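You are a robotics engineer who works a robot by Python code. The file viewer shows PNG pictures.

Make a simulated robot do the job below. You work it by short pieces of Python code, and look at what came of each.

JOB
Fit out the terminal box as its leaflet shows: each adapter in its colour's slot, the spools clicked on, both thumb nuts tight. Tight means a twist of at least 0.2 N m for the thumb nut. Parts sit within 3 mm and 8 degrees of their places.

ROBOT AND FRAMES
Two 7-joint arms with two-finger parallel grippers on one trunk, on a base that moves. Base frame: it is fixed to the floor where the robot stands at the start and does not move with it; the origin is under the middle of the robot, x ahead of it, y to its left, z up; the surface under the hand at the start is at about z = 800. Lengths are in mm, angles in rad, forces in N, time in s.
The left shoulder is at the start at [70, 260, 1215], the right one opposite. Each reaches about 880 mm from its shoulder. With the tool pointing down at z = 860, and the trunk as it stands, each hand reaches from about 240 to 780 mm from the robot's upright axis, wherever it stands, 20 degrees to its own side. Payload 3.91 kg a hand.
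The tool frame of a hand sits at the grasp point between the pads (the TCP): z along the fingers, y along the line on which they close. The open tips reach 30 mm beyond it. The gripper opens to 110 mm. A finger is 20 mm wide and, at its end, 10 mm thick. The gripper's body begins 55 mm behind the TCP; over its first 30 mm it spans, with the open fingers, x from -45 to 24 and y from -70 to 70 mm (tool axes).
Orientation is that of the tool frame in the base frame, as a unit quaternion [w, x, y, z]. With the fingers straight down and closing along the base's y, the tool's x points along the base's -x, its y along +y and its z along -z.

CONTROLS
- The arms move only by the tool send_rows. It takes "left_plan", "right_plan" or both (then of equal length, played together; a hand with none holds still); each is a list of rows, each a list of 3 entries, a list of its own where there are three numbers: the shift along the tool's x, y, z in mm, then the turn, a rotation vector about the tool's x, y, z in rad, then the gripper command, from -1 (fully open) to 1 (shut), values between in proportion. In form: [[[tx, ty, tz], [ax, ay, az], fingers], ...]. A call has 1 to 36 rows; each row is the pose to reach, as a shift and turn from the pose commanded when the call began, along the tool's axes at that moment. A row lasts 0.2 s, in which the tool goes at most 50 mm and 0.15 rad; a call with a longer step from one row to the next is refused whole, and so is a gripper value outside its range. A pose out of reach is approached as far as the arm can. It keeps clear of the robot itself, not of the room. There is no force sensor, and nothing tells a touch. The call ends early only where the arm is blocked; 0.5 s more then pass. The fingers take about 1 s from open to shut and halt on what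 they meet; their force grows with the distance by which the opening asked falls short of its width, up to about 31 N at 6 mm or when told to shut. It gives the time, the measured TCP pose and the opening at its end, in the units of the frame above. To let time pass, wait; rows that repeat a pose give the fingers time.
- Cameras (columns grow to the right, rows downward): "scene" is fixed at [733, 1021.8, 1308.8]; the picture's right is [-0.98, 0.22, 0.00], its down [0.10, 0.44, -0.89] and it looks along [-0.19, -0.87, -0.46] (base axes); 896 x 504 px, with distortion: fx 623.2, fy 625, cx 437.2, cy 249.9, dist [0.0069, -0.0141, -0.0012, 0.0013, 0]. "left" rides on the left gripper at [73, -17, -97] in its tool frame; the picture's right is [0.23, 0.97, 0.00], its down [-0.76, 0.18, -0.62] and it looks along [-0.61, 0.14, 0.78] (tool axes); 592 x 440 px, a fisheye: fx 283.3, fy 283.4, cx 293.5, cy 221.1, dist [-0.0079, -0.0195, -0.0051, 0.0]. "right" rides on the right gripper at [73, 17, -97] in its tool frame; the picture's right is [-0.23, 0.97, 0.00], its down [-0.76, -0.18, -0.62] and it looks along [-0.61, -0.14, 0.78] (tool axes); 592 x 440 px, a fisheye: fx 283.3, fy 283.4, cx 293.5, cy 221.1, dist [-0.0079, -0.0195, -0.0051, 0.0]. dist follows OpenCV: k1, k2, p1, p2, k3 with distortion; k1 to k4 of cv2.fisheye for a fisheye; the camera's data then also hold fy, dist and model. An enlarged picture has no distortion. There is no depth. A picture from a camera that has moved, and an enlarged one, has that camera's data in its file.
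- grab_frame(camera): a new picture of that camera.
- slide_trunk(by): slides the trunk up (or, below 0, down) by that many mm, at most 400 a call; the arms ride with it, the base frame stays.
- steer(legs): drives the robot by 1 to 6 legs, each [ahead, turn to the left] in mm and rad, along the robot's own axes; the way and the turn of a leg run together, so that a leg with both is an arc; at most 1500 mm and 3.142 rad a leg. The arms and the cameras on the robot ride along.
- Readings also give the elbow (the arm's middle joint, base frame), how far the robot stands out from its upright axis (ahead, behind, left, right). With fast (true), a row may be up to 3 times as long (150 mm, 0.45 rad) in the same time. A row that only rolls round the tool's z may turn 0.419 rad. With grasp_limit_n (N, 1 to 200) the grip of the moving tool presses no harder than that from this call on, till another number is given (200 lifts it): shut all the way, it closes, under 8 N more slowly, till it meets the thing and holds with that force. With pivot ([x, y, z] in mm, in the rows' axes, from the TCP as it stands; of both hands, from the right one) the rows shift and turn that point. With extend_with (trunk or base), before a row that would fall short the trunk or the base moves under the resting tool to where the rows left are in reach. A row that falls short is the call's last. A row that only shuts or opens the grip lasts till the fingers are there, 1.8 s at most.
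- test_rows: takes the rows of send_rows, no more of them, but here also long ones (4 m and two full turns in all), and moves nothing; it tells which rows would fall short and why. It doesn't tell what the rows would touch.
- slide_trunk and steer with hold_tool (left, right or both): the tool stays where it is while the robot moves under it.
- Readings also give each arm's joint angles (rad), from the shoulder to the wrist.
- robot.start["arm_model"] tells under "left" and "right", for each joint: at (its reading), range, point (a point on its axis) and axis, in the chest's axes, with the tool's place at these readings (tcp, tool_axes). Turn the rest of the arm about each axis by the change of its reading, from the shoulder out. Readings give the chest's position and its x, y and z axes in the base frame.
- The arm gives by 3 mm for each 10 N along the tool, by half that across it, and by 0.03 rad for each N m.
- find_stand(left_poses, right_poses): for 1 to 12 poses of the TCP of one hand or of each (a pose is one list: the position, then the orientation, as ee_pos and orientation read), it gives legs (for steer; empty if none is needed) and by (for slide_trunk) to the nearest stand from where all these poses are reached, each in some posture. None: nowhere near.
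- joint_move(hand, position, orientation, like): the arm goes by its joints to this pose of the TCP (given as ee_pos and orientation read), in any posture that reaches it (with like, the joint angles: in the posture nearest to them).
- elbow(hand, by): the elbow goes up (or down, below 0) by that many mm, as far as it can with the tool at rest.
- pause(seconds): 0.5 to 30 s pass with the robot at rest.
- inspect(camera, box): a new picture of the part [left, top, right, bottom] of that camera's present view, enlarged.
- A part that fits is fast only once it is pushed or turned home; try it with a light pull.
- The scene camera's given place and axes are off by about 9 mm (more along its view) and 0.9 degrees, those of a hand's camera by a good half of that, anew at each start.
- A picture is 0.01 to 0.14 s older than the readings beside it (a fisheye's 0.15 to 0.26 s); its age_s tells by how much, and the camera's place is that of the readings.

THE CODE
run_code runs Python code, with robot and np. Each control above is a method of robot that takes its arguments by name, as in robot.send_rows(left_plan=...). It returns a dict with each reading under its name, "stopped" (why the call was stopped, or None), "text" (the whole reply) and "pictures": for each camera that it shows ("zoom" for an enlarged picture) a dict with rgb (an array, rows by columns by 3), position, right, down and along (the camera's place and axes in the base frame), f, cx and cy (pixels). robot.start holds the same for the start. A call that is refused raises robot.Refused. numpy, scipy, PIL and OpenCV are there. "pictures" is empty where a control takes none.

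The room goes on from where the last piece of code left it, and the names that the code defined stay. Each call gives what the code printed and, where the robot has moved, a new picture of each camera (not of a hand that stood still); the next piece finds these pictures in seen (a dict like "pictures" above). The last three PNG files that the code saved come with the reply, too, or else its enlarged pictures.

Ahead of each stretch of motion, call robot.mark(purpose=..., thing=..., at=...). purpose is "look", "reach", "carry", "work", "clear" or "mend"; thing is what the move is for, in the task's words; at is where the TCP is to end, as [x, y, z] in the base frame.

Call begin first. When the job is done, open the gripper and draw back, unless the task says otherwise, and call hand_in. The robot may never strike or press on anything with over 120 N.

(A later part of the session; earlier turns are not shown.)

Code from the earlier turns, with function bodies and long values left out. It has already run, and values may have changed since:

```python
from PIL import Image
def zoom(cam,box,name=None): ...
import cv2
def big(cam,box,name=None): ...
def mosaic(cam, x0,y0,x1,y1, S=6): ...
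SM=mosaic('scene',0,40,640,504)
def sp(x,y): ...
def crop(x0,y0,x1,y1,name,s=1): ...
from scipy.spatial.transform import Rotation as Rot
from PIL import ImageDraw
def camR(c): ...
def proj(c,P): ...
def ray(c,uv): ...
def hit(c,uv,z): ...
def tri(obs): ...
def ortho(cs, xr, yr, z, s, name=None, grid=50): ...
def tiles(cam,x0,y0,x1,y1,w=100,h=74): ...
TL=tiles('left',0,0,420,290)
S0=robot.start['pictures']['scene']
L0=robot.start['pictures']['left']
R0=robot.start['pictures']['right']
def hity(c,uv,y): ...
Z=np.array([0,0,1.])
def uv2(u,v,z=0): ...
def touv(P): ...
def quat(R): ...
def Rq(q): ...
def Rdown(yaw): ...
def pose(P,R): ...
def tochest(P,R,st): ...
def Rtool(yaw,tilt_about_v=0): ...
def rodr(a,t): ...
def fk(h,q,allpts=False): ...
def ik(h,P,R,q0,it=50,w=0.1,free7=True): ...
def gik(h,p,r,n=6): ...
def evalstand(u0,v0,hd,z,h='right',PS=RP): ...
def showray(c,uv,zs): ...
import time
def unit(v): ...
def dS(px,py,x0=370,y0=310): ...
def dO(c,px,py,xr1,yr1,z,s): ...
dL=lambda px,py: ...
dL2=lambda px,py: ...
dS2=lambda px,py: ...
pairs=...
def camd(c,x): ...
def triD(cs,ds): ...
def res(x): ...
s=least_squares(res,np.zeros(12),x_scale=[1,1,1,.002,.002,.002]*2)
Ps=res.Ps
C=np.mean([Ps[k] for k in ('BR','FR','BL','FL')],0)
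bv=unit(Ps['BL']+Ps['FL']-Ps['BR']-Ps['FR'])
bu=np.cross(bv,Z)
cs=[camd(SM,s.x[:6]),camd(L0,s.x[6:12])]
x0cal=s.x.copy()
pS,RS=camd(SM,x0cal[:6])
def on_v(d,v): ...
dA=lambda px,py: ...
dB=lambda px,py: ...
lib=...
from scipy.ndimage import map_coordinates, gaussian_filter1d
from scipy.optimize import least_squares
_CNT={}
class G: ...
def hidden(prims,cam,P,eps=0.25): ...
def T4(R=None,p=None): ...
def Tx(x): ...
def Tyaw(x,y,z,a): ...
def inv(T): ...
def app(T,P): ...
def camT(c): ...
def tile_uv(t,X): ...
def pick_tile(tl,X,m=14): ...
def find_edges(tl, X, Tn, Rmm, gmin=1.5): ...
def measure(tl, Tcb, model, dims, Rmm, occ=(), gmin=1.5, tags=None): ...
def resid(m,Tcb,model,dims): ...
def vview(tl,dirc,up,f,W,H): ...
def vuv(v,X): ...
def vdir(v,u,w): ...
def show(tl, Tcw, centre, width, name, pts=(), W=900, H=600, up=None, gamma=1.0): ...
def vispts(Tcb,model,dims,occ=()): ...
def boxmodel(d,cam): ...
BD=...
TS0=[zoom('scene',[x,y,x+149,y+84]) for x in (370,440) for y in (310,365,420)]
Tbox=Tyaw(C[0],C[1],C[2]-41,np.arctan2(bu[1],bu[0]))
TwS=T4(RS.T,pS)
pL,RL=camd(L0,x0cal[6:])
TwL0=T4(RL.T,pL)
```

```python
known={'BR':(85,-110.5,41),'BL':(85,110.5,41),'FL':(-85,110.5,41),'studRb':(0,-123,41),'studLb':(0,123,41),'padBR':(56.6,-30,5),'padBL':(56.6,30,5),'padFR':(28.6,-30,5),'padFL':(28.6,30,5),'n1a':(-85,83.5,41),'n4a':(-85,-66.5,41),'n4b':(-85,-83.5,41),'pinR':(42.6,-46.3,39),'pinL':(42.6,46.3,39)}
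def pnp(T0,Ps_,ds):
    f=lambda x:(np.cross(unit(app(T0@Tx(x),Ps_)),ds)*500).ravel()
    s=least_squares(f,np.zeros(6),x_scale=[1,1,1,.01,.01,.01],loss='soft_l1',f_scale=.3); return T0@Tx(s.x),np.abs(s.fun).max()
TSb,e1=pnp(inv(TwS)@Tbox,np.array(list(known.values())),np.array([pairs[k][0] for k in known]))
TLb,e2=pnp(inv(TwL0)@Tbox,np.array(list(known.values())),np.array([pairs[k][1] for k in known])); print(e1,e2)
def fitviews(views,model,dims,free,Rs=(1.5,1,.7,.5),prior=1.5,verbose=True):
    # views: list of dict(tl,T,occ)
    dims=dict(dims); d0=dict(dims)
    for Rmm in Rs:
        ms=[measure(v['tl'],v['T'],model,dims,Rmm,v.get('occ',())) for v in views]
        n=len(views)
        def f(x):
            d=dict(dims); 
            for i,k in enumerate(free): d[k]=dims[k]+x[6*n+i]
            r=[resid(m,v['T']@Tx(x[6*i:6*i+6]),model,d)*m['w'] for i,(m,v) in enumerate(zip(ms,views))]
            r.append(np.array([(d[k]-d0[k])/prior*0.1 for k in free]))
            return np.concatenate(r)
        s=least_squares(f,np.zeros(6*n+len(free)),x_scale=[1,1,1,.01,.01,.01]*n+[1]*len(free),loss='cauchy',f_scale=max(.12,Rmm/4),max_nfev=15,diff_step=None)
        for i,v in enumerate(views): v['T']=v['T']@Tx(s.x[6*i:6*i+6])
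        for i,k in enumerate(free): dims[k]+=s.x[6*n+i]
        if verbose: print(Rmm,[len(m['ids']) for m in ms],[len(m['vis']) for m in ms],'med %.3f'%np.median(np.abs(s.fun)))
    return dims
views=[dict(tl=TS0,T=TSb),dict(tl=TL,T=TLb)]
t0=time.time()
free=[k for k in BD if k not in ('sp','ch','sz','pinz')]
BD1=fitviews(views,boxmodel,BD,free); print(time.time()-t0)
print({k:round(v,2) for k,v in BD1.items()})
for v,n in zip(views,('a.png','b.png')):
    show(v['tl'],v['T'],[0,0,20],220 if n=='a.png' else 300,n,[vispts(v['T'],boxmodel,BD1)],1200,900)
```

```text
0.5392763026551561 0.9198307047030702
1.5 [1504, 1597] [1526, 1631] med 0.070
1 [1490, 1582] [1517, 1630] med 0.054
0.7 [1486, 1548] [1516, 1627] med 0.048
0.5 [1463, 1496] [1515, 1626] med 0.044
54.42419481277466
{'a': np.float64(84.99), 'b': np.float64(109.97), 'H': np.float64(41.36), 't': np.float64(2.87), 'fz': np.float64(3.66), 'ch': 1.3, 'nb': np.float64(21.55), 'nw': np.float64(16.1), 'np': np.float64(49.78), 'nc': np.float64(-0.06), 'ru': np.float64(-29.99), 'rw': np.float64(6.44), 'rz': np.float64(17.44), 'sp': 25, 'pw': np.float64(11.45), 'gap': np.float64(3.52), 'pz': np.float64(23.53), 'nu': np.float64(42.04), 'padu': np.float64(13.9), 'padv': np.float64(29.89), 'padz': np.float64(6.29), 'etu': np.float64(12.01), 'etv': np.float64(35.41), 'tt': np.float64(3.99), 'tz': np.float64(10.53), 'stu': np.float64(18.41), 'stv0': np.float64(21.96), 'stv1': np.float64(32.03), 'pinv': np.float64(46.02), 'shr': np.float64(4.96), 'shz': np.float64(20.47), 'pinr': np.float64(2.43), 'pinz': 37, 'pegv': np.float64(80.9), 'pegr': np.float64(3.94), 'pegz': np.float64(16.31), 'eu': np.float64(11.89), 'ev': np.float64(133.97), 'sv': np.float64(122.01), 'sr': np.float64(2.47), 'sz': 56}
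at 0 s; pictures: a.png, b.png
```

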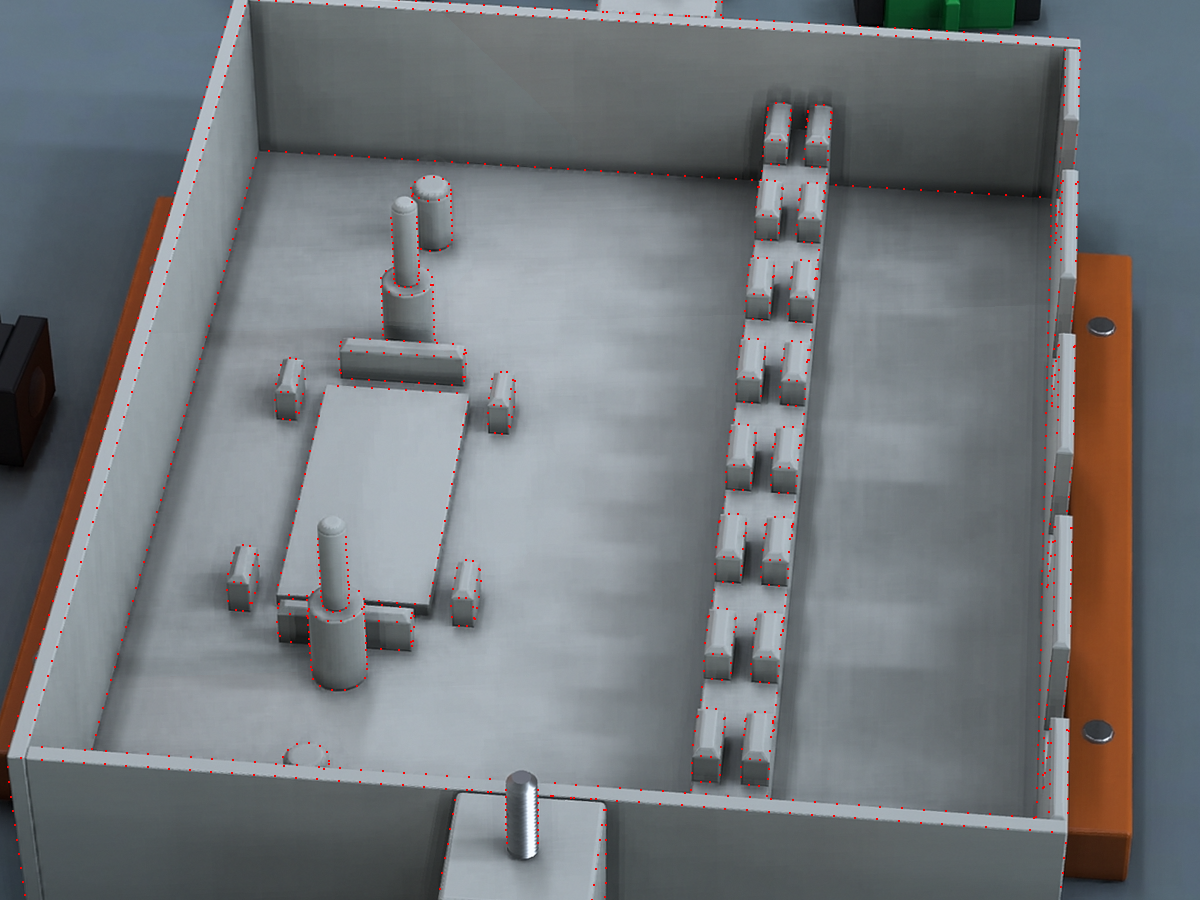

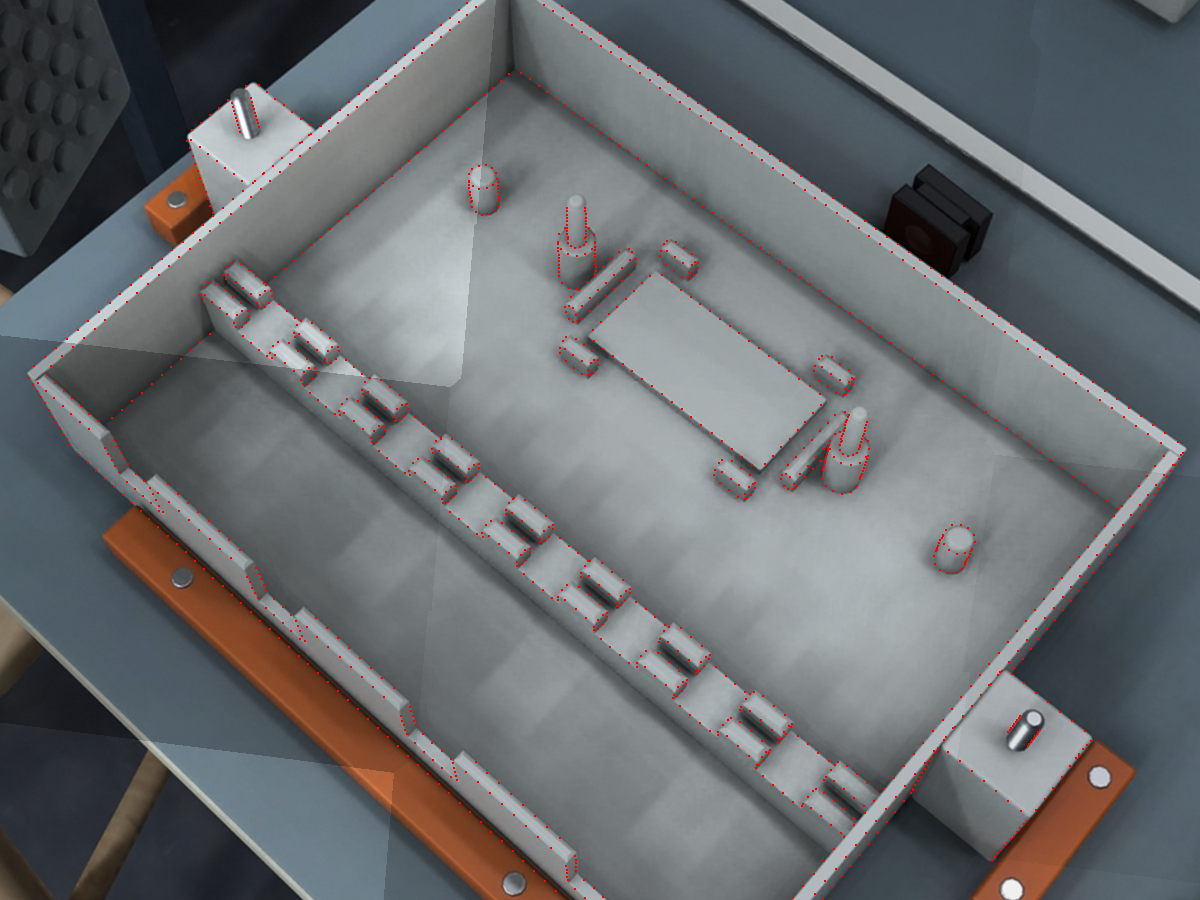

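```python
lib2=r'''
def fitobj(views,model,dims,T0,free=(),dof='xyza',Rs=(2,1.2,.7,.5),prior=1.5,verbose=True,gmin=1.5,tags=None,pw=None):
    # views: dict(tl,T: frame->camera, occ); T0: body->frame (or list of bodies sharing dims). dof in body frame: x y z, r(x) p(y) a(z)
    many=isinstance(T0,list);Ts=list(T0) if many else [T0];dims=dict(dims);d0=dict(dims);di=['xyzrpa'.index(c) for c in dof];nd=len(di);n=len(Ts)
    def dT(x):
        y=np.zeros(6);y[di]=x;return Tx(y)
    for Rmm in Rs:
        ms=[[measure(v['tl'],v['T']@T,model,dims,Rmm,v.get('occ',()),gmin,tags) for v in views] for T in Ts]
        def f(x):
            d=dict(dims)
            for i,k in enumerate(free): d[k]=dims[k]+x[nd*n+i]
            r=[resid(m,v['T']@T@dT(x[nd*j:nd*j+nd]),model,d)*m['w']*v.get('w',1) for j,T in enumerate(Ts) for m,v in zip(ms[j],views) if len(m['ids'])]
            r.append(np.array([(d[k]-d0[k])/prior*0.1 for k in free]));r.append(x[:nd*n]*np.array([.02 if i<3 else .4 for i in di]*n))
            return np.concatenate(r)
        s=least_squares(f,np.zeros(nd*n+len(free)),x_scale=[1 if i<3 else .03 for i in di]*n+[1]*len(free),loss='cauchy',f_scale=max(.12,Rmm/4),max_nfev=15)
        Ts=[T@dT(s.x[nd*j:nd*j+nd]) for j,T in enumerate(Ts)]
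        for i,k in enumerate(free): dims[k]=float(dims[k]+s.x[nd*n+i])
    info='n %s of %s med %.3f inl %.2f'%([sum(len(m[i]['ids']) for m in ms) for i in range(len(views))],[sum(len(m[i]['vis']) for m in ms) for i in range(len(views))],np.median(np.abs(s.fun)),np.mean(np.abs(s.fun)<.2))
    fitobj.info=info;fitobj.med=np.median(np.abs(s.fun))
    if verbose: print(info)
    return (Ts if many else Ts[0]),dims
def xyza(T): return np.r_[T[:3,3],np.degrees(np.arctan2(T[1,0],T[0,0]))]
def xyzr(T): return np.r_[T[:3,3],np.degrees(Rot.from_matrix(T[:3,:3]).as_rotvec())]
def rd(d): return {k:round(float(v),2) for k,v in d.items()}
def adapter(d,cam):
    g=G('ad',cam,1.5);L,w,h=d['L'],d['w'],d['h'];ft=d['ft']
    g.box(-L,L,-w,w,0,h,'v')
    for s in (-1,1):
        for z in (0,h):
            g.line((s*L,-w,z),(s*L,w,z))
            for s2 in (-1,1): g.line((s*L,s2*w,z),(s*ft,s2*w,z))
        g.box(s*L,s*d['cl'],-d['cw'],d['cw'],d['c0'],d['c1'],'')
        for y in (-d['cw'],d['cw']):
            g.line((s*d['cl'],y,d['c0']),(s*d['cl'],y,d['c1']))
            for z in (d['c0'],d['c1']): g.line((s*L,y,z),(s*d['cl'],y,z))
        for z in (d['c0'],d['c1']): g.line((s*d['cl'],-d['cw'],z),(s*d['cl'],d['cw'],z))
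        g.box(-ft,ft,s*w,s*d['fw'],d['f0'],d['f1'],'')
        for x in (-ft,ft):
            g.line((x,s*d['fw'],d['f0']),(x,s*d['fw'],d['f1']))
            for z in (d['f0'],d['f1']): g.line((x,s*w,z),(x,s*d['fw'],z))
        for z in (d['f0'],d['f1']): g.line((-ft,s*d['fw'],z),(ft,s*d['fw'],z))
    return g
def boxprims(): return boxmodel(BD,np.array([0,0,500.])).prims
'''
open('lib.py','a').write(lib2); exec(lib2)
BD=dict(BD1); TSb,TLb=views[0]['T'],views[1]['T']
TwL0=camT(L0); Tbox=TwL0@TLb; print('box via left cam',xyzr(Tbox)); print('via scene',xyzr(camT(S0)@TSb))
TSp=[zoom('scene',[x,y,x+149,y+84]) for x in (160,270,380,470) for y in (215,270)]+[zoom('scene',[x,y,x+149,y+84]) for x in (165,260) for y in (320,370,420)]
TSall=TS0+TSp
def boxhit(Tcb,d,z):
    Ti=inv(Tcb);w=Ti[:3,:3]@d;return Ti[:3,3]+w*(z-Ti[2,3])/w[2]
ends={'G1':((349,475),(283,642)),'B1':((538,467),(463,635)),'G2':((191,745),(150,910)),'G3':((397,895),(337,1055)),'B2':((637,883),(609,1046)),'B3':((957,737),(900,898)),'G4':((828,205),(660,285))}
A0={}
for k,(a,b) in ends.items():
    pa,pb=boxhit(TLb,dL2(*a),8),boxhit(TLb,dL2(*b),8);m=(pa+pb)/2;A0[k]=Tyaw(m[0],m[1],0,np.arctan2(*(pa-pb)[[1,0]]))
AD=dict(L=14,w=6.4,h=10,ft=1.5,cl=20,cw=5,c0=1,c1=9,fw=11,f0=0,f1=10)
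V0=[dict(tl=TSall,T=TSb,occ=[(TSb,boxprims())]),dict(tl=TL,T=TLb)]
ks=['G2','G3','B2','B1','G4']
Ts,AD=fitobj(V0,adapter,AD,[A0[k] for k in ks],free=list(AD),Rs=(2.5,2,1.2,.7,.5)); print(rd(AD))
for k,T in zip(ks,Ts): A0[k]=T
for k in A0:
    A0[k],_=fitobj(V0,adapter,AD,A0[k]); print(k,xyza(A0[k]))
show(TSall,TSb,A0['B2'][:3,3]+[20,30,0],190,'a.png',[vispts(TSb@T,adapter,AD) for T in A0.values()],1200,600)
p=zoom('left',[80,120,230,260],'b.png');p=zoom('left',[370,170,500,300],'c.png')
```

```text
box via left cam [576.28 474.91 798.95  -0.09  -0.32 -21.56]
via scene [561.98 488.22 809.3    0.14   1.03 -22.56]
n [897, 820] of [902, 954] med 0.062 inl 0.88
{'L': 14.0, 'w': 6.33, 'h': 9.59, 'ft': 1.46, 'cl': 19.91, 'cw': 4.86, 'c0': 0.87, 'c1': 8.61, 'fw': 10.48, 'f0': 0.12, 'f1': 9.53}
n [104, 180] of [105, 191] med 0.045 inl 0.87
G1 [  10.07 -185.16   -0.13   -0.04]
n [184, 183] of [185, 189] med 0.055 inl 0.89
B1 [  26.88 -223.42   -0.08   -1.77]
n [157, 128] of [157, 193] med 0.053 inl 0.85
G2 [ -58.16 -177.42   -0.18    7.86]
n [200, 145] of [200, 193] med 0.055 inl 0.89
G3 [ -72.77 -230.6    -0.24    1.78]
n [181, 182] of [181, 191] med 0.069 inl 0.89
B2 [ -49.21 -283.62   -0.22   13.02]
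n [160, 171] of [226, 184] med 0.067 inl 0.93
B3 [   6.36 -334.54   -0.14    3.79]
n [174, 183] of [178, 188] med 0.083 inl 0.88
G4 [ 109.59 -248.88   -0.06  -43.42]
at 0 s; pictures: a.png, b.png, c.png
```

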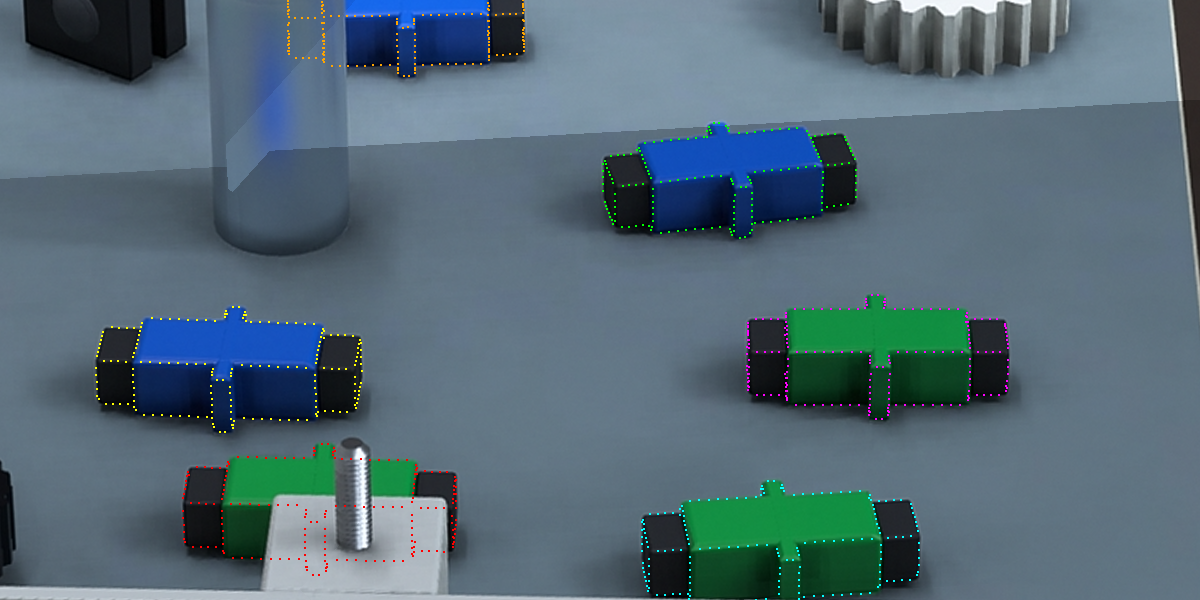

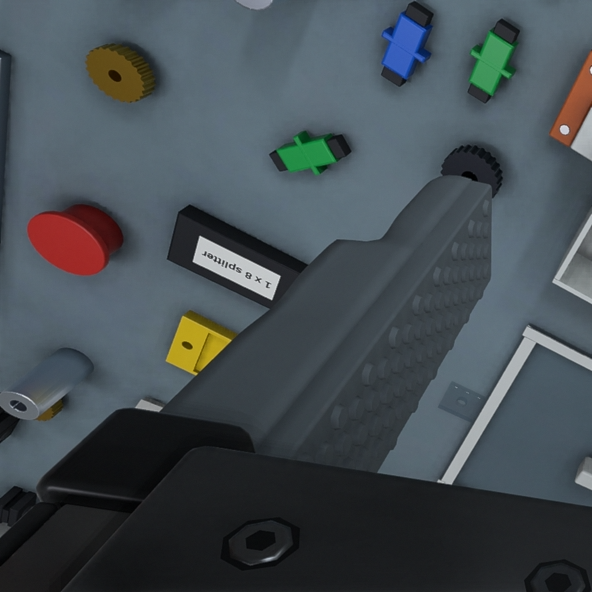

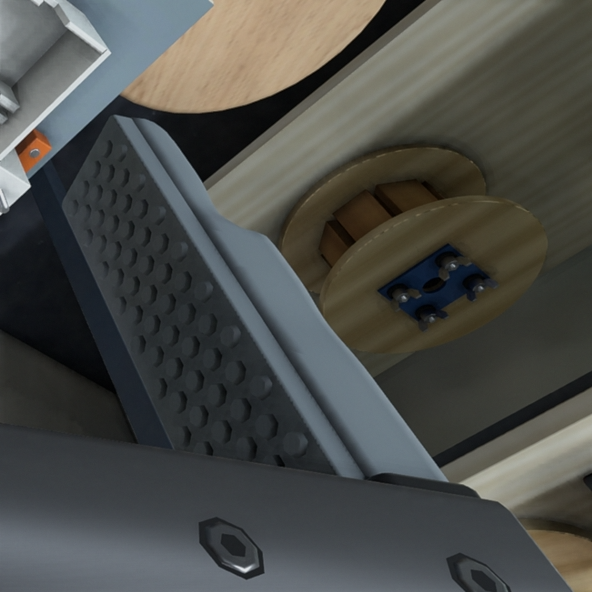

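```python
lib3=r'''
def spool(d,cam):
    g=G('spool',cam,2.5);g.cyl(0,0,d['r'],0,d['z1'],'sb');g.cyl(0,0,d['R'],d['z1'],d['h'],'tb');return g
def block(d,cam):
    g=G('block',cam,2.);g.box(-d['a'],d['a'],-d['b'],d['b'],0,d['h']);g.rect(-d['la'],d['la'],-d['lb'],d['lb'],d['h']);return g
def tray(d,cam):
    g=G('tray',cam,2.);g.box(-d['a'],d['a'],-d['b'],d['b'],0,d['h']);g.rect(-d['la'],d['la'],-d['lb'],d['lb'],d['h'])
    for s in (-1,1): g.circle(0,s*d['hv'],d['h'],d['hr'])
    return g
def grommet(d,cam):
    g=G('grom',cam,1.5)
    for s in (-1,1): g.box(s*d['g'],s*d['t'],-d['w'],d['w'],0,d['h'])
    g.box(-d['g'],d['g'],-d['cw'],d['cw'],d['c0'],d['c1'],'t');return g
def nut(d,cam):
    g=G('nut',cam,2.);g.cyl(0,0,d['R'],d['z1'],d['h'],'tsb');g.cyl(0,0,d['r'],0,d['z1'],'b');g.sp=.7;g.circle(0,0,d['h'],d['hr']);return g
def lid(d,cam):
    g=G('lid',cam,3.);a,b,h,f=d['a'],d['b'],d['h'],d['f']
    g.tag='frame';g.rect(-a,a,-b,b,h);g.rect(-a+f,a-f,-b+f,b-f,h)
    g.tag='handle';g.box(-d['ha'],d['ha'],-d['hb'],d['hb'],h,d['hh'],'tv')
    g.tag='tab'
    for s in (-1,1):
        g.poly([(-12,s*b,d['tz']),(-12,s*d['tv'],d['tz']),(12,s*d['tv'],d['tz']),(12,s*b,d['tz'])],False);sp=g.sp;g.sp=1.5;g.circle(0,s*122,d['tz'],d['hr']);g.sp=sp
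    return g
'''
open('lib.py','a').write(lib3); exec(lib3)
dS3=lambda px,py: dS(px,py,260,215)
dSl=lambda px,py: dS(px/.9,py/.9,160,320)
h=lambda d,z: boxhit(TSb,d,z)
print('spool',h(dS3(645,222),24),h(dS3(660,533),24),h(dS3(661,642),0),h(dS3(650,313),0),h(dS3(583,533),24),h(dS3(738,533),24))
print('split',[h(dS3(*q),10) for q in ((650,329),(777,338),(707,470),(571,460))],h(dS3(573,494),0))
print('yel',[h(dS3(*q),8) for q in ((346,336),(494,352),(330,563),(168,541),(406,358),(260,534))],h(dS3(331,585),0))
print('lid',[h(dSl(*q),4) for q in ((558,80),(1197,139),(912,805),(103,704))],[h(dSl(*q),22) for q in ((722,251),(776,254),(678,420),(621,417))],h(dSl(680,482),3),h(dSl(472,806),3),h(dSl(888,86),3))
print('gr1',[h(dSl(*q),22) for q in ((1200,295),(1266,303),(1235,366),(1169,358))],h(dSl(1235,431),0))
print('gr2',[h(dS2(*q),22) for q in ((420,160),(455,145),(520,171),(485,189))],h(dS2(484,247),0))
print('nut',h(dS2(247,162),15),h(dS2(202,165),15))
```

```text
spool [ 228.2 -337.2   24. ] [ 180.13 -178.61   24.  ] [ 178.56 -167.8    -0.  ] [ 225.96 -328.3     0.  ] [ 198.54 -175.93   24.  ] [ 161.51 -181.31   24.  ]
split [array([ 217.85, -301.69,   10.  ]), array([ 182.23, -301.62,   10.  ]), array([ 183.28, -231.39,   10.  ]), array([ 219.17, -231.24,   10.  ])] [ 219.36 -230.93    0.  ]
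yel [array([ 300.66, -289.65,    8.  ]), array([ 257.55, -286.7 ,    8.  ]), array([ 265.01, -178.18,    8.  ]), array([ 308.7 , -182.09,    8.  ]), array([ 280.24, -280.12,    8.  ]), array([ 287.06, -188.55,    8.  ])] [ 266.48 -180.48    0.  ]
lid [array([ 316.09, -109.05,    4.  ]), array([ 145.87, -108.36,    4.  ]), array([145.81, 111.27,   4.  ]), array([315.67, 111.21,   4.  ])] [array([236.09, -25.47,  22.  ]), array([223.31, -26.27,  22.  ]), array([223.46,  31.78,  22.  ]), array([236.04,  32.72,  22.  ])] [226.26  30.1    3.  ] [230.66 123.91   3.  ] [ 230.95 -120.41    3.  ]
gr1 [array([122.95, -26.4 ,  22.  ]), array([107.57, -25.86,  22.  ]), array([109.23,  -3.66,  22.  ]), array([124.22,  -4.1 ,  22.  ])] [111.47  -7.86   0.  ]
gr2 [array([  70.27, -328.34,   22.  ]), array([  62.04, -338.28,   22.  ]), array([  42.74, -325.85,   22.  ]), array([  50.8 , -314.46,   22.  ])] [  51.86 -321.92    0.  ]
nut [ 119.08 -333.57   15.  ] [ 131.03 -330.12   15.  ]
at 0 s; pictures: none, as the robot has not moved
```

```python
VS=[V0[0]]
r=np.radians
PT={}
Ts,SPD=fitobj(VS,spool,dict(r=15,R=19,z1=20,h=24),[Tyaw(228.2,-338,0,0),Tyaw(180,-180,0,0)],free=['r','R','z1','h'],dof='xy',Rs=(3,2,1.2,.7,.5),prior=4); print(rd(SPD),[xyza(T) for T in Ts]); PT['sp2'],PT['sp1']=Ts
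PT['split'],SD=fitobj(VS,block,dict(a=18,b=35,h=10,la=10,lb=22),Tyaw(200.6,-266.5,0,r(-1)),free=['a','b','h','la','lb'],dof='xya',Rs=(3,2,1.2,.7,.5),prior=4); print(rd(SD),xyza(PT['split']))
PT['yel'],TD=fitobj(VS,tray,dict(a=22,b=54,h=8,la=19,lb=36,hv=46,hr=3),Tyaw(283,-234,0,r(-4.2)),free=['a','b','h','la','lb','hv','hr'],dof='xya',Rs=(3,2,1.2,.7,.5),prior=4); print(rd(TD),xyza(PT['yel']))
PT['lid'],LD=fitobj(VS,lid,dict(a=85,b=110,h=4,f=8,ha=7,hb=30,hh=21,tz=3,tv=134,hr=3.5),Tyaw(230.8,1.4,0,0),free=['a','b','h','f','ha','hb','hh','tz','tv','hr'],dof='xya',Rs=(3,2,1.2,.7,.5),prior=2); print(rd(LD),xyza(PT['lid']))
Ts,GD=fitobj(V0,grommet,dict(g=2,t=7.5,w=11,h=22,cw=8,c0=3,c1=21),[Tyaw(116.5,-18,0,r(-3)),Tyaw(56.7,-330,0,r(55))],free=['g','t','w','h','cw','c1'],dof='xya',Rs=(3,2,1.2,.7,.5),prior=3,gmin=1); print(rd(GD),[xyza(T) for T in Ts]);PT['gr1'],PT['gr2']=Ts
PT['nut1'],ND=fitobj(V0,nut,dict(R=12.5,z1=5,h=15,r=7,hr=2.5),Tyaw(119,-333.6,0,0),free=['R','z1','h','r','hr'],dof='xy',Rs=(3,2,1.2,.7,.5),prior=3); print(rd(ND),xyza(PT['nut1']))
MD={'sp1':(spool,SPD),'sp2':(spool,SPD),'split':(block,SD),'yel':(tray,TD),'lid':(lid,LD),'gr1':(grommet,GD),'gr2':(grommet,GD),'nut1':(nut,ND)}
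pts=[vispts(TSb@PT[k],*MD[k]) for k in MD]
show(TSall,TSb,[240,-250,10],170,'a.png',pts,1100,700)
show(TSall,TSb,[200,10,10],240,'b.png',pts,1200,800)
show(TSall,TSb,[85,-330,10],110,'c.png',pts,900,400,gamma=.6)
```

```text
n [325] of [330] med 0.050 inl 0.92
{'r': 14.72, 'R': 18.83, 'z1': 19.0, 'h': 22.66} [array([ 229.8 , -342.06,    0.  ,    0.  ]), array([ 180.96, -180.81,    0.  ,    0.  ])]
n [215] of [238] med 0.032 inl 0.87
{'a': 17.85, 'b': 35.01, 'h': 11.15, 'la': 9.86, 'lb': 21.28} [ 200.65 -265.02    0.     -1.12]
n [359] of [378] med 0.040 inl 0.85
{'a': 21.75, 'b': 54.03, 'h': 7.69, 'la': 18.99, 'lb': 34.25, 'hv': 46.03, 'hr': 3.03} [ 283.9  -235.03    0.     -4.25]
n [614] of [658] med 0.048 inl 0.89
{'a': 85.01, 'b': 108.0, 'h': 5.22, 'f': 8.03, 'ha': 6.99, 'hb': 28.78, 'hh': 20.73, 'tz': 4.03, 'tv': 133.79, 'hr': 3.45} [230.39   2.41   0.     0.01]
n [412, 401] of [415, 420] med 0.069 inl 0.86
{'g': 1.81, 't': 7.4, 'w': 11.47, 'h': 18.77, 'cw': 8.0, 'c0': 3.0, 'c1': 19.1} [array([117.48, -18.86,   0.  ,  -3.66]), array([  57.36, -332.85,    0.  ,   57.42])]
n [157, 135] of [162, 146] med 0.079 inl 0.75
{'R': 12.87, 'z1': 4.82, 'h': 13.53, 'r': 8.22, 'hr': 2.75} [ 119.45 -336.05    0.      0.  ]
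at 0 s; pictures: a.png, b.png, c.png
```

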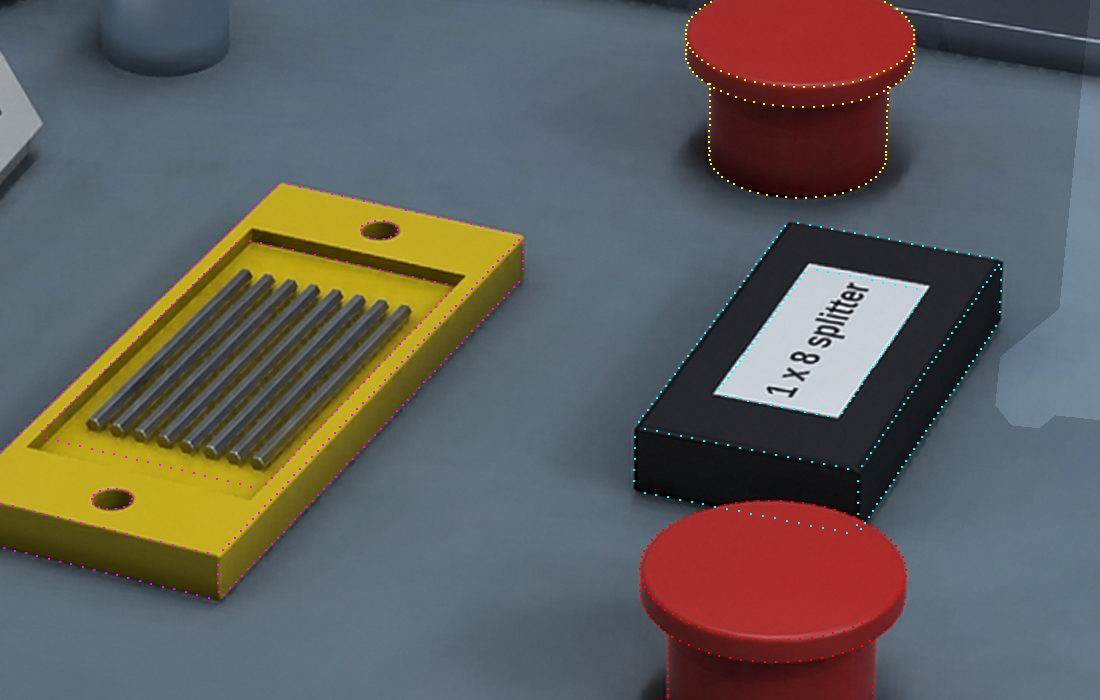

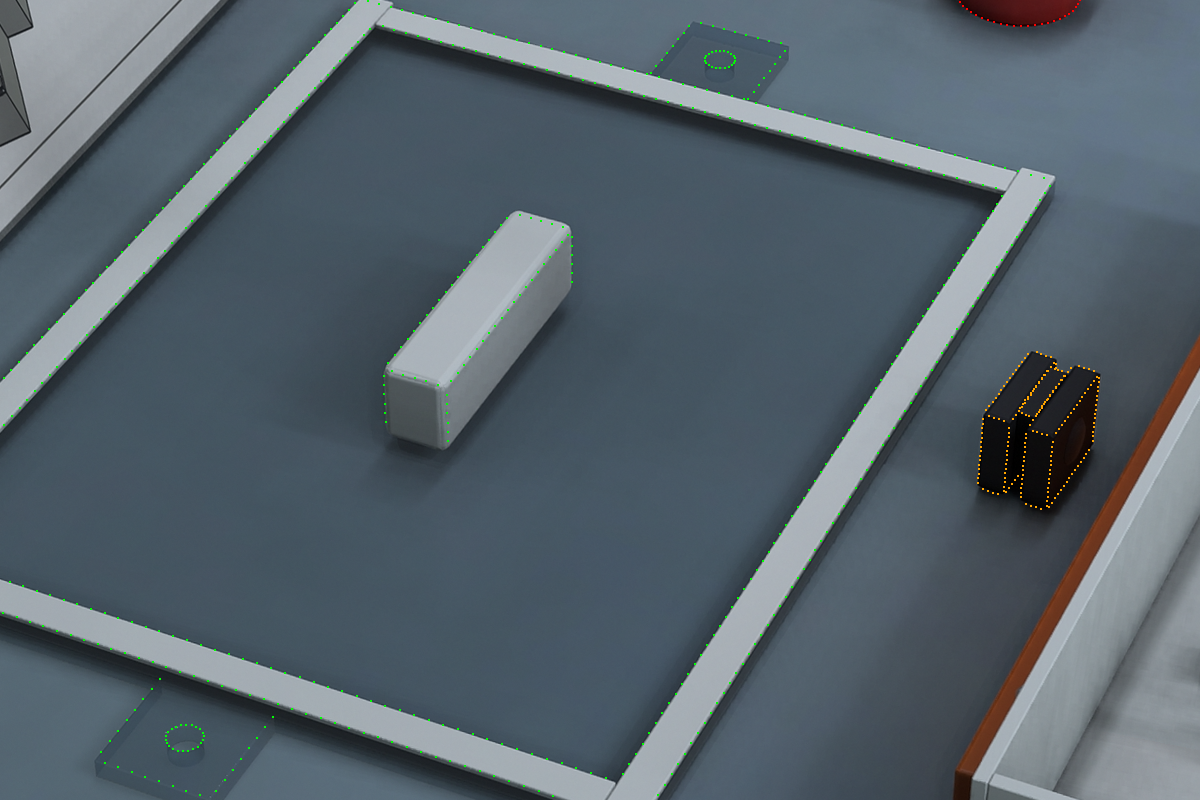

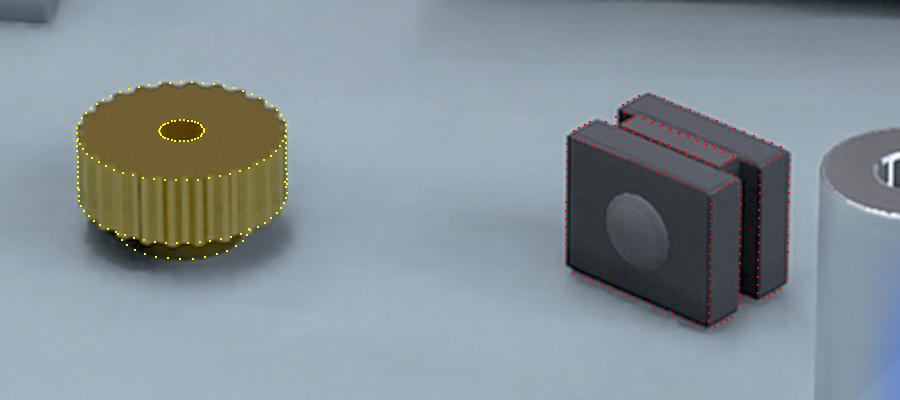

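```python
def eeT(r,h='left'): return T4(Rq(r[h+'_orientation']),r[h+'_ee_pos'])
Ttc0=inv(eeT(robot.start))@camT(L0); print(Ttc0)
lib4=r'''
def grip(d,cam):
    g=G('grip',cam,2.);w=d['w']/2;x=d['x'];z=d['z']
    for s in (-1,1):
        g.box(-x,x,s*w,s*(w+9),-52,z,'');g.box(-x,x,s*w,s*(w+15),-52,0,'')
        for xx in (-x,x): g.line((xx,s*w,-35),(xx,s*w,z-2))
        g.line((-x+2,s*w,z),(x-2,s*w,z))
    g.box(-26,25,-72,72,-140,-53,'')
    return g
def gripprims(w): return grip(dict(w=w,x=10,z=30),np.zeros(3)).prims
'''
open('lib.py','a').write(lib4); exec(lib4)
GRD=dict(w=110,x=10,z=30)
TF=[zoom('left',[x,y,x+80,y+60]) for x,y in ((150,125),(130,170),(110,200),(370,175),(380,220),(400,245))]
TSf=[zoom('scene',[510,y,659,y+84]) for y in (60,120)]
pts=[vispts(inv(Ttc0),grip,GRD)]
v1=show(TF,inv(Ttc0),[0,-55,10],70,'a.png',pts,700,700,up=[0,0,-1],gamma=.7)
v2=show(TF,inv(Ttc0),[0,55,10],70,'b.png',pts,700,700,up=[0,0,-1],gamma=.7)
TSt=TSb@inv(TLb)@inv(Ttc0)
v3=show(TSf,TSt,[0,0,0],150,'c.png',[vispts(TSt,grip,GRD)],900,800,up=[0,0,-1])
```

```text
[[  0.22  -0.76  -0.61  74.14]
 [  0.97   0.18   0.14 -17.55]
 [ -0.    -0.62   0.78 -98.35]
 [  0.     0.     0.     1.  ]]
at 0 s; pictures: a.png, b.png, c.png
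```

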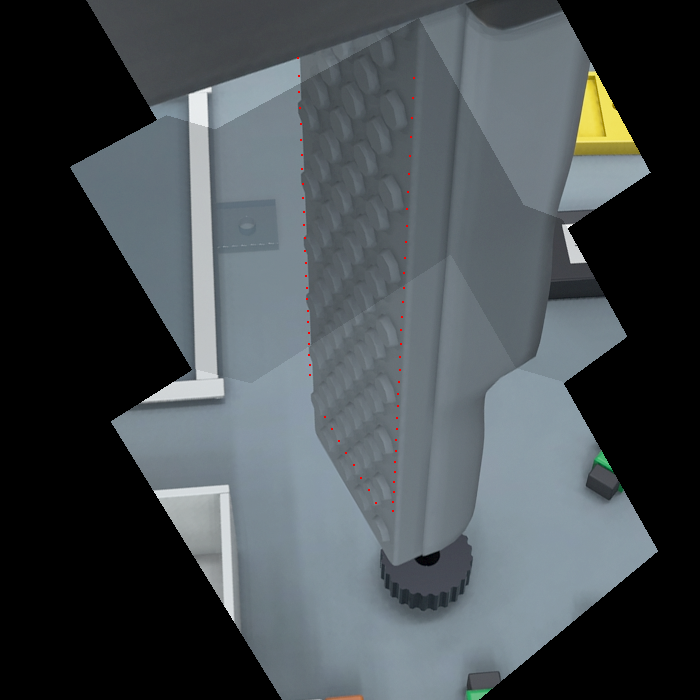

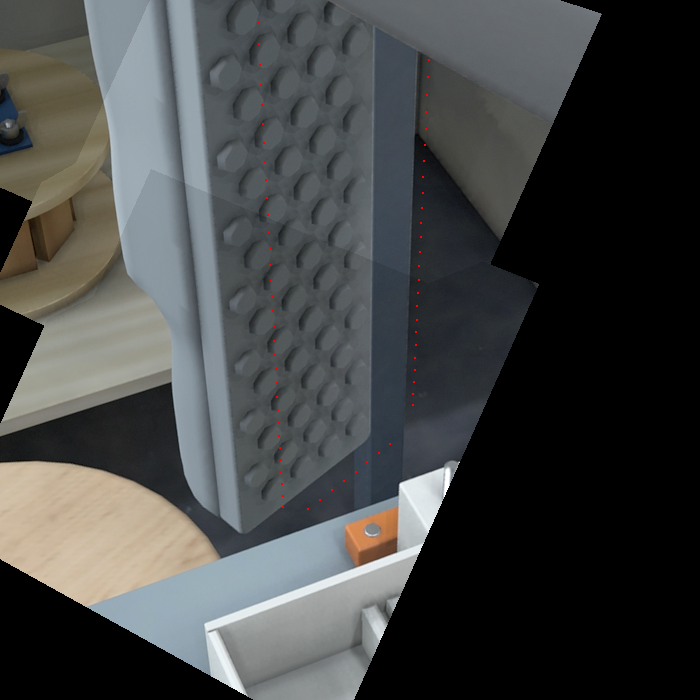

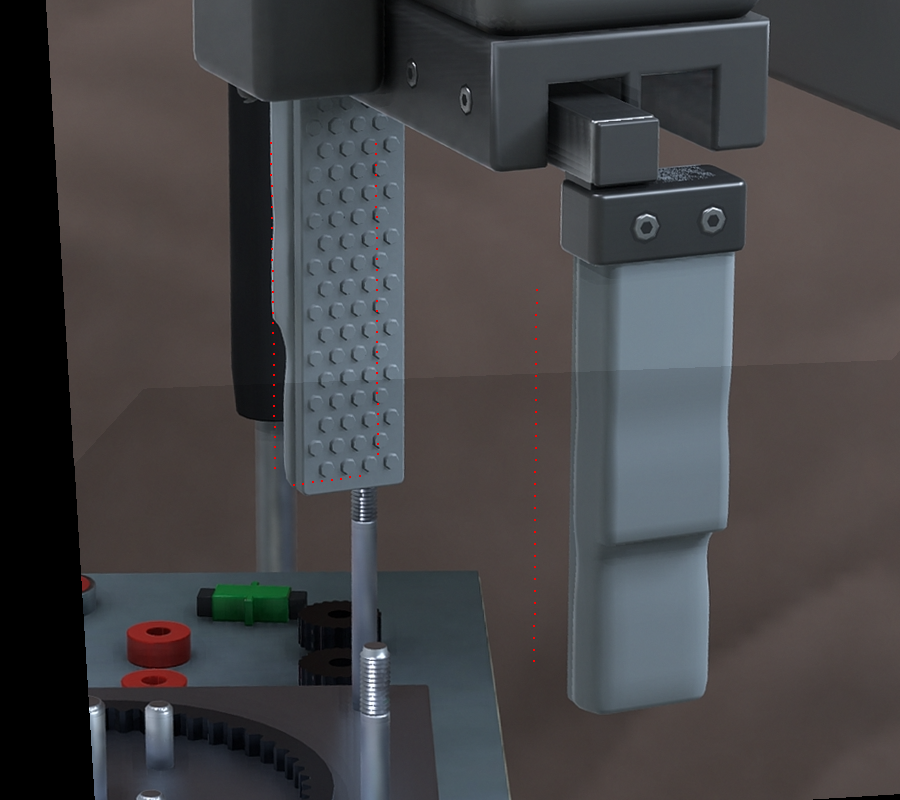

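```python
Pk=np.array([(10,-55,30),(-10,-55,30),(10,55,30),(-10,55,30)],float)
ds=np.array([vdir(v1,394,565),vdir(v1,316,432),vdir(v2,243,533),vdir(v2,369,436)])
Ps2=np.array([(-10,-55,30),(10,-55,30)],float); ds2=np.array([vdir(v3,301,494),vdir(v3,403,484)])
TSL=TSb@inv(TLb)
def f(x):
    T=inv(Ttc0)@Tx(x)
    return np.r_[(np.cross(unit(app(T,Pk)),ds)*150).ravel()/.3,(np.cross(unit(app(TSL@T,Ps2)),ds2)*600).ravel()/.5,x[3:]/.007]
s=least_squares(f,np.zeros(6)); print(s.x[:3],s.x[3:]*1000,np.abs(s.fun).max())
Tct=inv(Ttc0)@Tx(s.x)
Tct2,GRD2=fitobj([dict(tl=TF,T=np.eye(4)),dict(tl=TSf,T=TSL)],grip,GRD,Tct,free=['w','x'],dof='xyzrpa',Rs=(1.2,.8,.5)); print(rd(GRD2),xyzr(Ttc0@Tct2), inv(Tct2)[:3,3])
print('box in base',xyzr(eeT(robot.start)@inv(Tct2)@TLb),xyzr(eeT(robot.start)@inv(Tct)@TLb))
pts=[vispts(Tct2,grip,GRD2)]
a=show(TF,Tct2,[0,-55,10],50,None,pts,450,700,up=[0,0,-1],gamma=.7)
b=show(TF,Tct2,[0,55,10],50,None,pts,450,700,up=[0,0,-1],gamma=.7)
c=show(TSf,TSL@Tct2,[0,0,10],100,None,[vispts(TSL@Tct2,grip,GRD2)],600,700,up=[0,0,-1])
def cat(vs,name):
    Image.fromarray(np.concatenate([np.array(v['I']) for v in vs],1)).save(name)
cat([a,b,c],'a.png')
```

```text
[4.06 1.55 0.12] [-12.42   2.88  -1.46] 1.7746202117945897
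n [119, 78] of [126, 104] med 0.032 inl 0.95
{'w': 110.85, 'x': 9.83, 'z': 30.0} [ 3.88  1.74  0.96 -0.61 -0.57 -0.61] [  69.46  -17.49 -100.2 ]
box in base [577.54 468.73 798.35  -0.8    0.14 -22.17] [581.31 469.37 798.86  -0.76  -0.61 -21.64]
at 0 s; pictures: a.png
```

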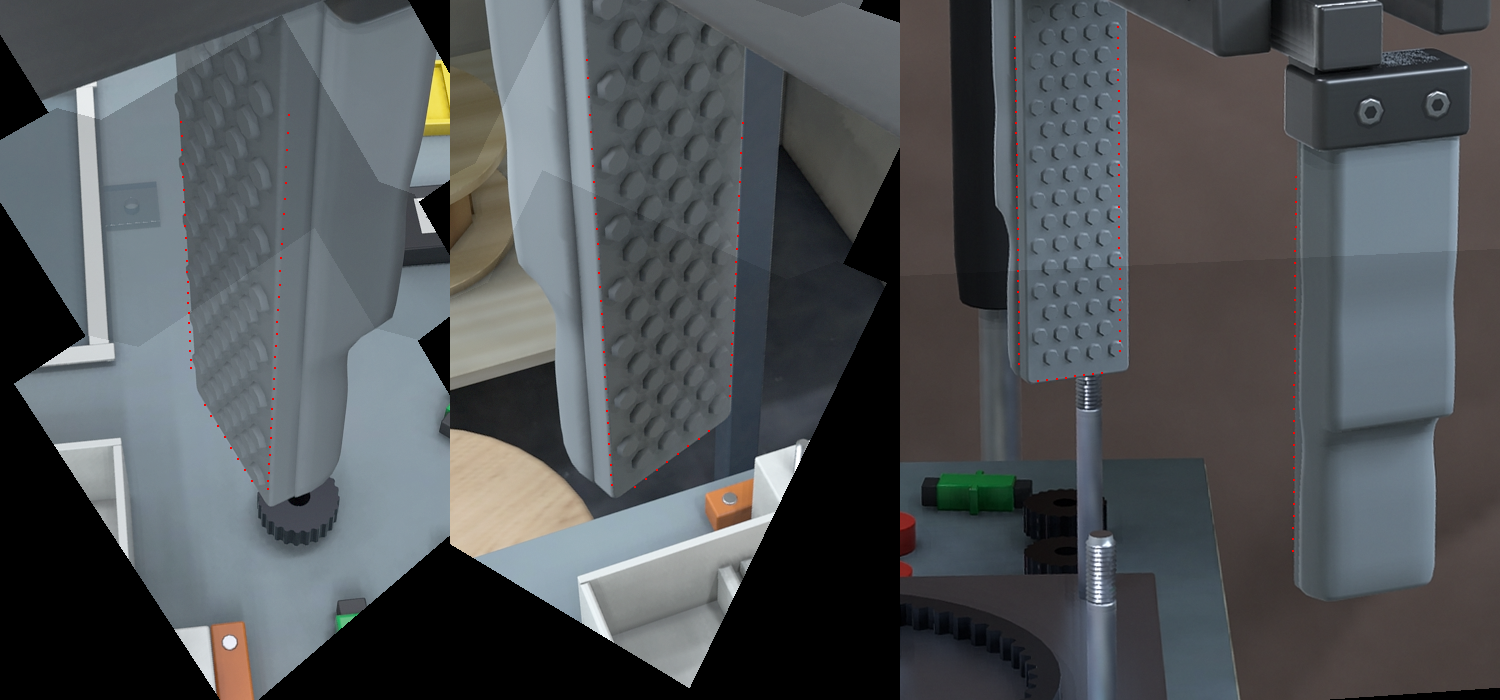

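```python
lib5=r'''
R0t=np.array([[0,1,0],[1,0,0],[0,0,-1.]])
def vec2T(q):
    # q: u,v,ztip,yaw(deg),tilt about tool y (deg),tilt about tool x (deg); frame: box. returns TCP pose
    R=rodr([0,0,1],np.radians(q[3]))@R0t@rodr([0,1,0],np.radians(q[4]))@rodr([1,0,0],np.radians(q[5]))
    return T4(R,np.array(q[:3])-30*R[:,2])
def T2vec(T,near=0):
    a,b,c=Rot.from_matrix(R0t.T@T[:3,:3]).as_euler('ZYX',degrees=True);a=-a;a+=360*round((near-a)/360)
    return np.r_[T[:3,3]+30*T[:3,2],a,b,c]
def mkpath(Q,blend=40,vmax=42,acc=14,wmax=7.8,roll=False):
    # Q: list of 7-vectors (+ optional speed cap on the leg that ends there)
    caps=[q[7] if len(q)>7 else vmax for q in Q];Q=[np.array(q[:7],float) for q in Q]
    def dist(a,b): return max(np.linalg.norm(a[:3]-b[:3]),np.linalg.norm(a[3:6]-b[3:6])*vmax/wmax,1e-6)
    L=[dist(Q[i],Q[i+1]) for i in range(len(Q)-1)];bl=blend if np.ndim(blend) else [blend]*len(Q)
    b=[0]+[min(bl[i-1],L[i-1]*(.5 if i>1 else .9),L[i]*(.5 if i<len(Q)-2 else .9)) for i in range(1,len(Q)-1)]+[0]
    P=[];Cp=[]
    for i in range(len(Q)-1):
        a=Q[i]+(Q[i+1]-Q[i])*b[i]/L[i];e=Q[i+1]-(Q[i+1]-Q[i])*b[i+1]/L[i];n=int(L[i]*2)+8
        for t in np.linspace(0,1,n,endpoint=(i==len(Q)-2)): P.append(a+(e-a)*t);Cp.append(caps[i+1])
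        if i<len(Q)-2 and b[i+1]>0:
            nx=Q[i+1]+(Q[i+2]-Q[i+1])*b[i+1]/L[i+1]
            for t in np.linspace(0,1,40,endpoint=False): P.append((1-t)**2*e+2*t*(1-t)*Q[i+1]+t*t*nx);Cp.append(max(caps[i+1],caps[i+2]))
    P=np.array(P);ds=np.array([dist(P[i],P[i+1]) for i in range(len(P)-1)]);v=np.array(Cp,float);v[0]=v[-1]=0
    for i in range(1,len(v)): v[i]=min(v[i],np.sqrt(v[i-1]**2+2*acc*ds[i-1]))
    for i in range(len(v)-2,-1,-1): v[i]=min(v[i],np.sqrt(v[i+1]**2+2*acc*ds[i]))
    t=np.r_[0,np.cumsum(ds/np.maximum((v[1:]+v[:-1])/2,1e-6))];n=max(1,int(np.ceil(t[-1]-.05)))
    tt=np.arange(1,n+1)*t[-1]/n
    return np.array([np.interp(tt,t,P[:,k]) for k in range(7)]).T
def torows(h,path):
    Ti=inv(CMD[h]);rows=[]
    for q in path:
        D=Ti@Tbox@vec2T(q);rows.append([[float(x) for x in D[:3,3]],[float(x) for x in Rot.from_matrix(D[:3,:3]).as_rotvec()],float(np.clip(1-q[6]/55,-1,1))])
    return rows
def cur(h='left'): return np.r_[T2vec(inv(Tbox)@CMD[h],YAW[h]),WID[h]]
def brief(r,h='left'):
    m=T2vec(inv(Tbox)@eeT(r,h),YAW[h])
    print('t %.1f stop %s | read'%(r['clock'],r['stopped']),m,'w %.1f'%r[h+'_width'],'| read-cmd',m-cur(h)[:6],'| q',np.array(r[h+'_joint angles']),'chest z',r['chest position'][2])
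def send(path,h='left',other=None,test=False,quiet=False,**kw):
    global LAST
    path=np.array(path,float)
    if test:
        t=robot.test_rows(**{h+'_plan':torows(h,path[np.unique(np.linspace(0,len(path)-1,min(36,len(path))).round().astype(int))])});print(len(path),'rows;',t['text']);return t
    for k in range(0,len(path),36):
        pp=path[k:k+36];pl={h+'_plan':torows(h,pp)}
        if other is not None: pl['right_plan']=torows('right',other)
        r=robot.send_rows(**pl,**kw);LAST=r
        CMD[h]=Tbox@vec2T(pp[-1]);YAW[h]=pp[-1][3];WID[h]=pp[-1][6]
        if other is not None: CMD['right']=Tbox@vec2T(other[-1]);YAW['right']=other[-1][3];WID['right']=other[-1][6]
        if r['stopped']: print(r['text']);break
    if not quiet: brief(r,h)
    return r
def mark(purpose,thing,q):
    robot.mark(purpose=purpose,thing=thing,at=[round(float(x),1) for x in (Tbox@vec2T(q))[:3,3]])
def go(purpose,thing,*wps,blend=40,test=False,vmax=42,acc=14,**kw):
    p=mkpath([cur()]+list(wps),blend,vmax,acc)
    if not test: mark(purpose,thing,p[-1])
    return send(p,test=test,**kw)
'''
open('lib.py','a').write(lib5); exec(lib5)
Tbox=Tyaw(577.5,474,799,np.radians(-21.8))
CMD={'left':T4(np.diag([-1.,1,-1]),[468.0,426.8,1107.0]),'right':T4(np.diag([-1.,1,-1]),[456.2,-29.3,1135.5])}
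YAW={'left':110,'right':110};WID={'left':110,'right':110}
print(cur(),cur('right'))
# polisher studs in box frame
dS4=lambda px,py: dS(px,py,420,130)
TRb=inv(camT(R0))@Tbox
def triB(obs):
    return triD([(inv(T)[:3,3],T[:3,:3]) for T,d in obs],[d for T,d in obs])
print(triB([(TSb,dS4(232,248)),(TRb,dO(R0,222,68,600,200,800,1.8))]))
print(triB([(TSb,dS4(816,274)),(TLb,dO(L0,1192,993,950,700,800,1.6))]))
print(triB([(TSb,dS4(868,568)),(TLb,dO(L0,985,990,950,700,800,1.6))]))
b=xyza(A0['B1'])
pL=mkpath([cur(),[b[0],b[1],90,b[3],0,0,56],[b[0],b[1],35,b[3],0,0,56]],50)
print(len(pL)); send(pL,test=True)
qp=np.r_[T2vec(inv(Tbox)@T4(Rdown(np.radians(-35)),[330,-290,1180]),110),110]
pR=mkpath([cur('right'),qp]); print(len(pR)); send(pR,'right',test=True)
```

```text
[-84.14 -84.49 278.   111.8    0.     0.   110.  ] [  74.28 -512.35  306.5   111.8     0.      0.    110.  ]
(array([  87.87, -423.79,  142.71]), array([ 0.27,  0.36, -0.89,  0.39, -3.09, -0.95]))
(array([ -75.01, -417.67,  143.84]), array([-0.06, -0.04,  0.11,  0.15,  0.24, -0.22]))
(array([ -93.93, -402.36,   64.7 ]), array([ 0.06,  0.07, -0.17, -0.13, -0.36,  0.27]))
19
19 rows; left hand would fall short: row 15, 16, 17, 18, 19 (row 15: joint 1, 2 at its end (1 is at the shoulder); short by 14.0 mm and 0.105 rad; another posture of the arm reaches the last pose; with extend_with the robot looks for a place from which the rows are in reach)
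10
10 rows; every row is in reach
at 0 s; pictures: scene
```

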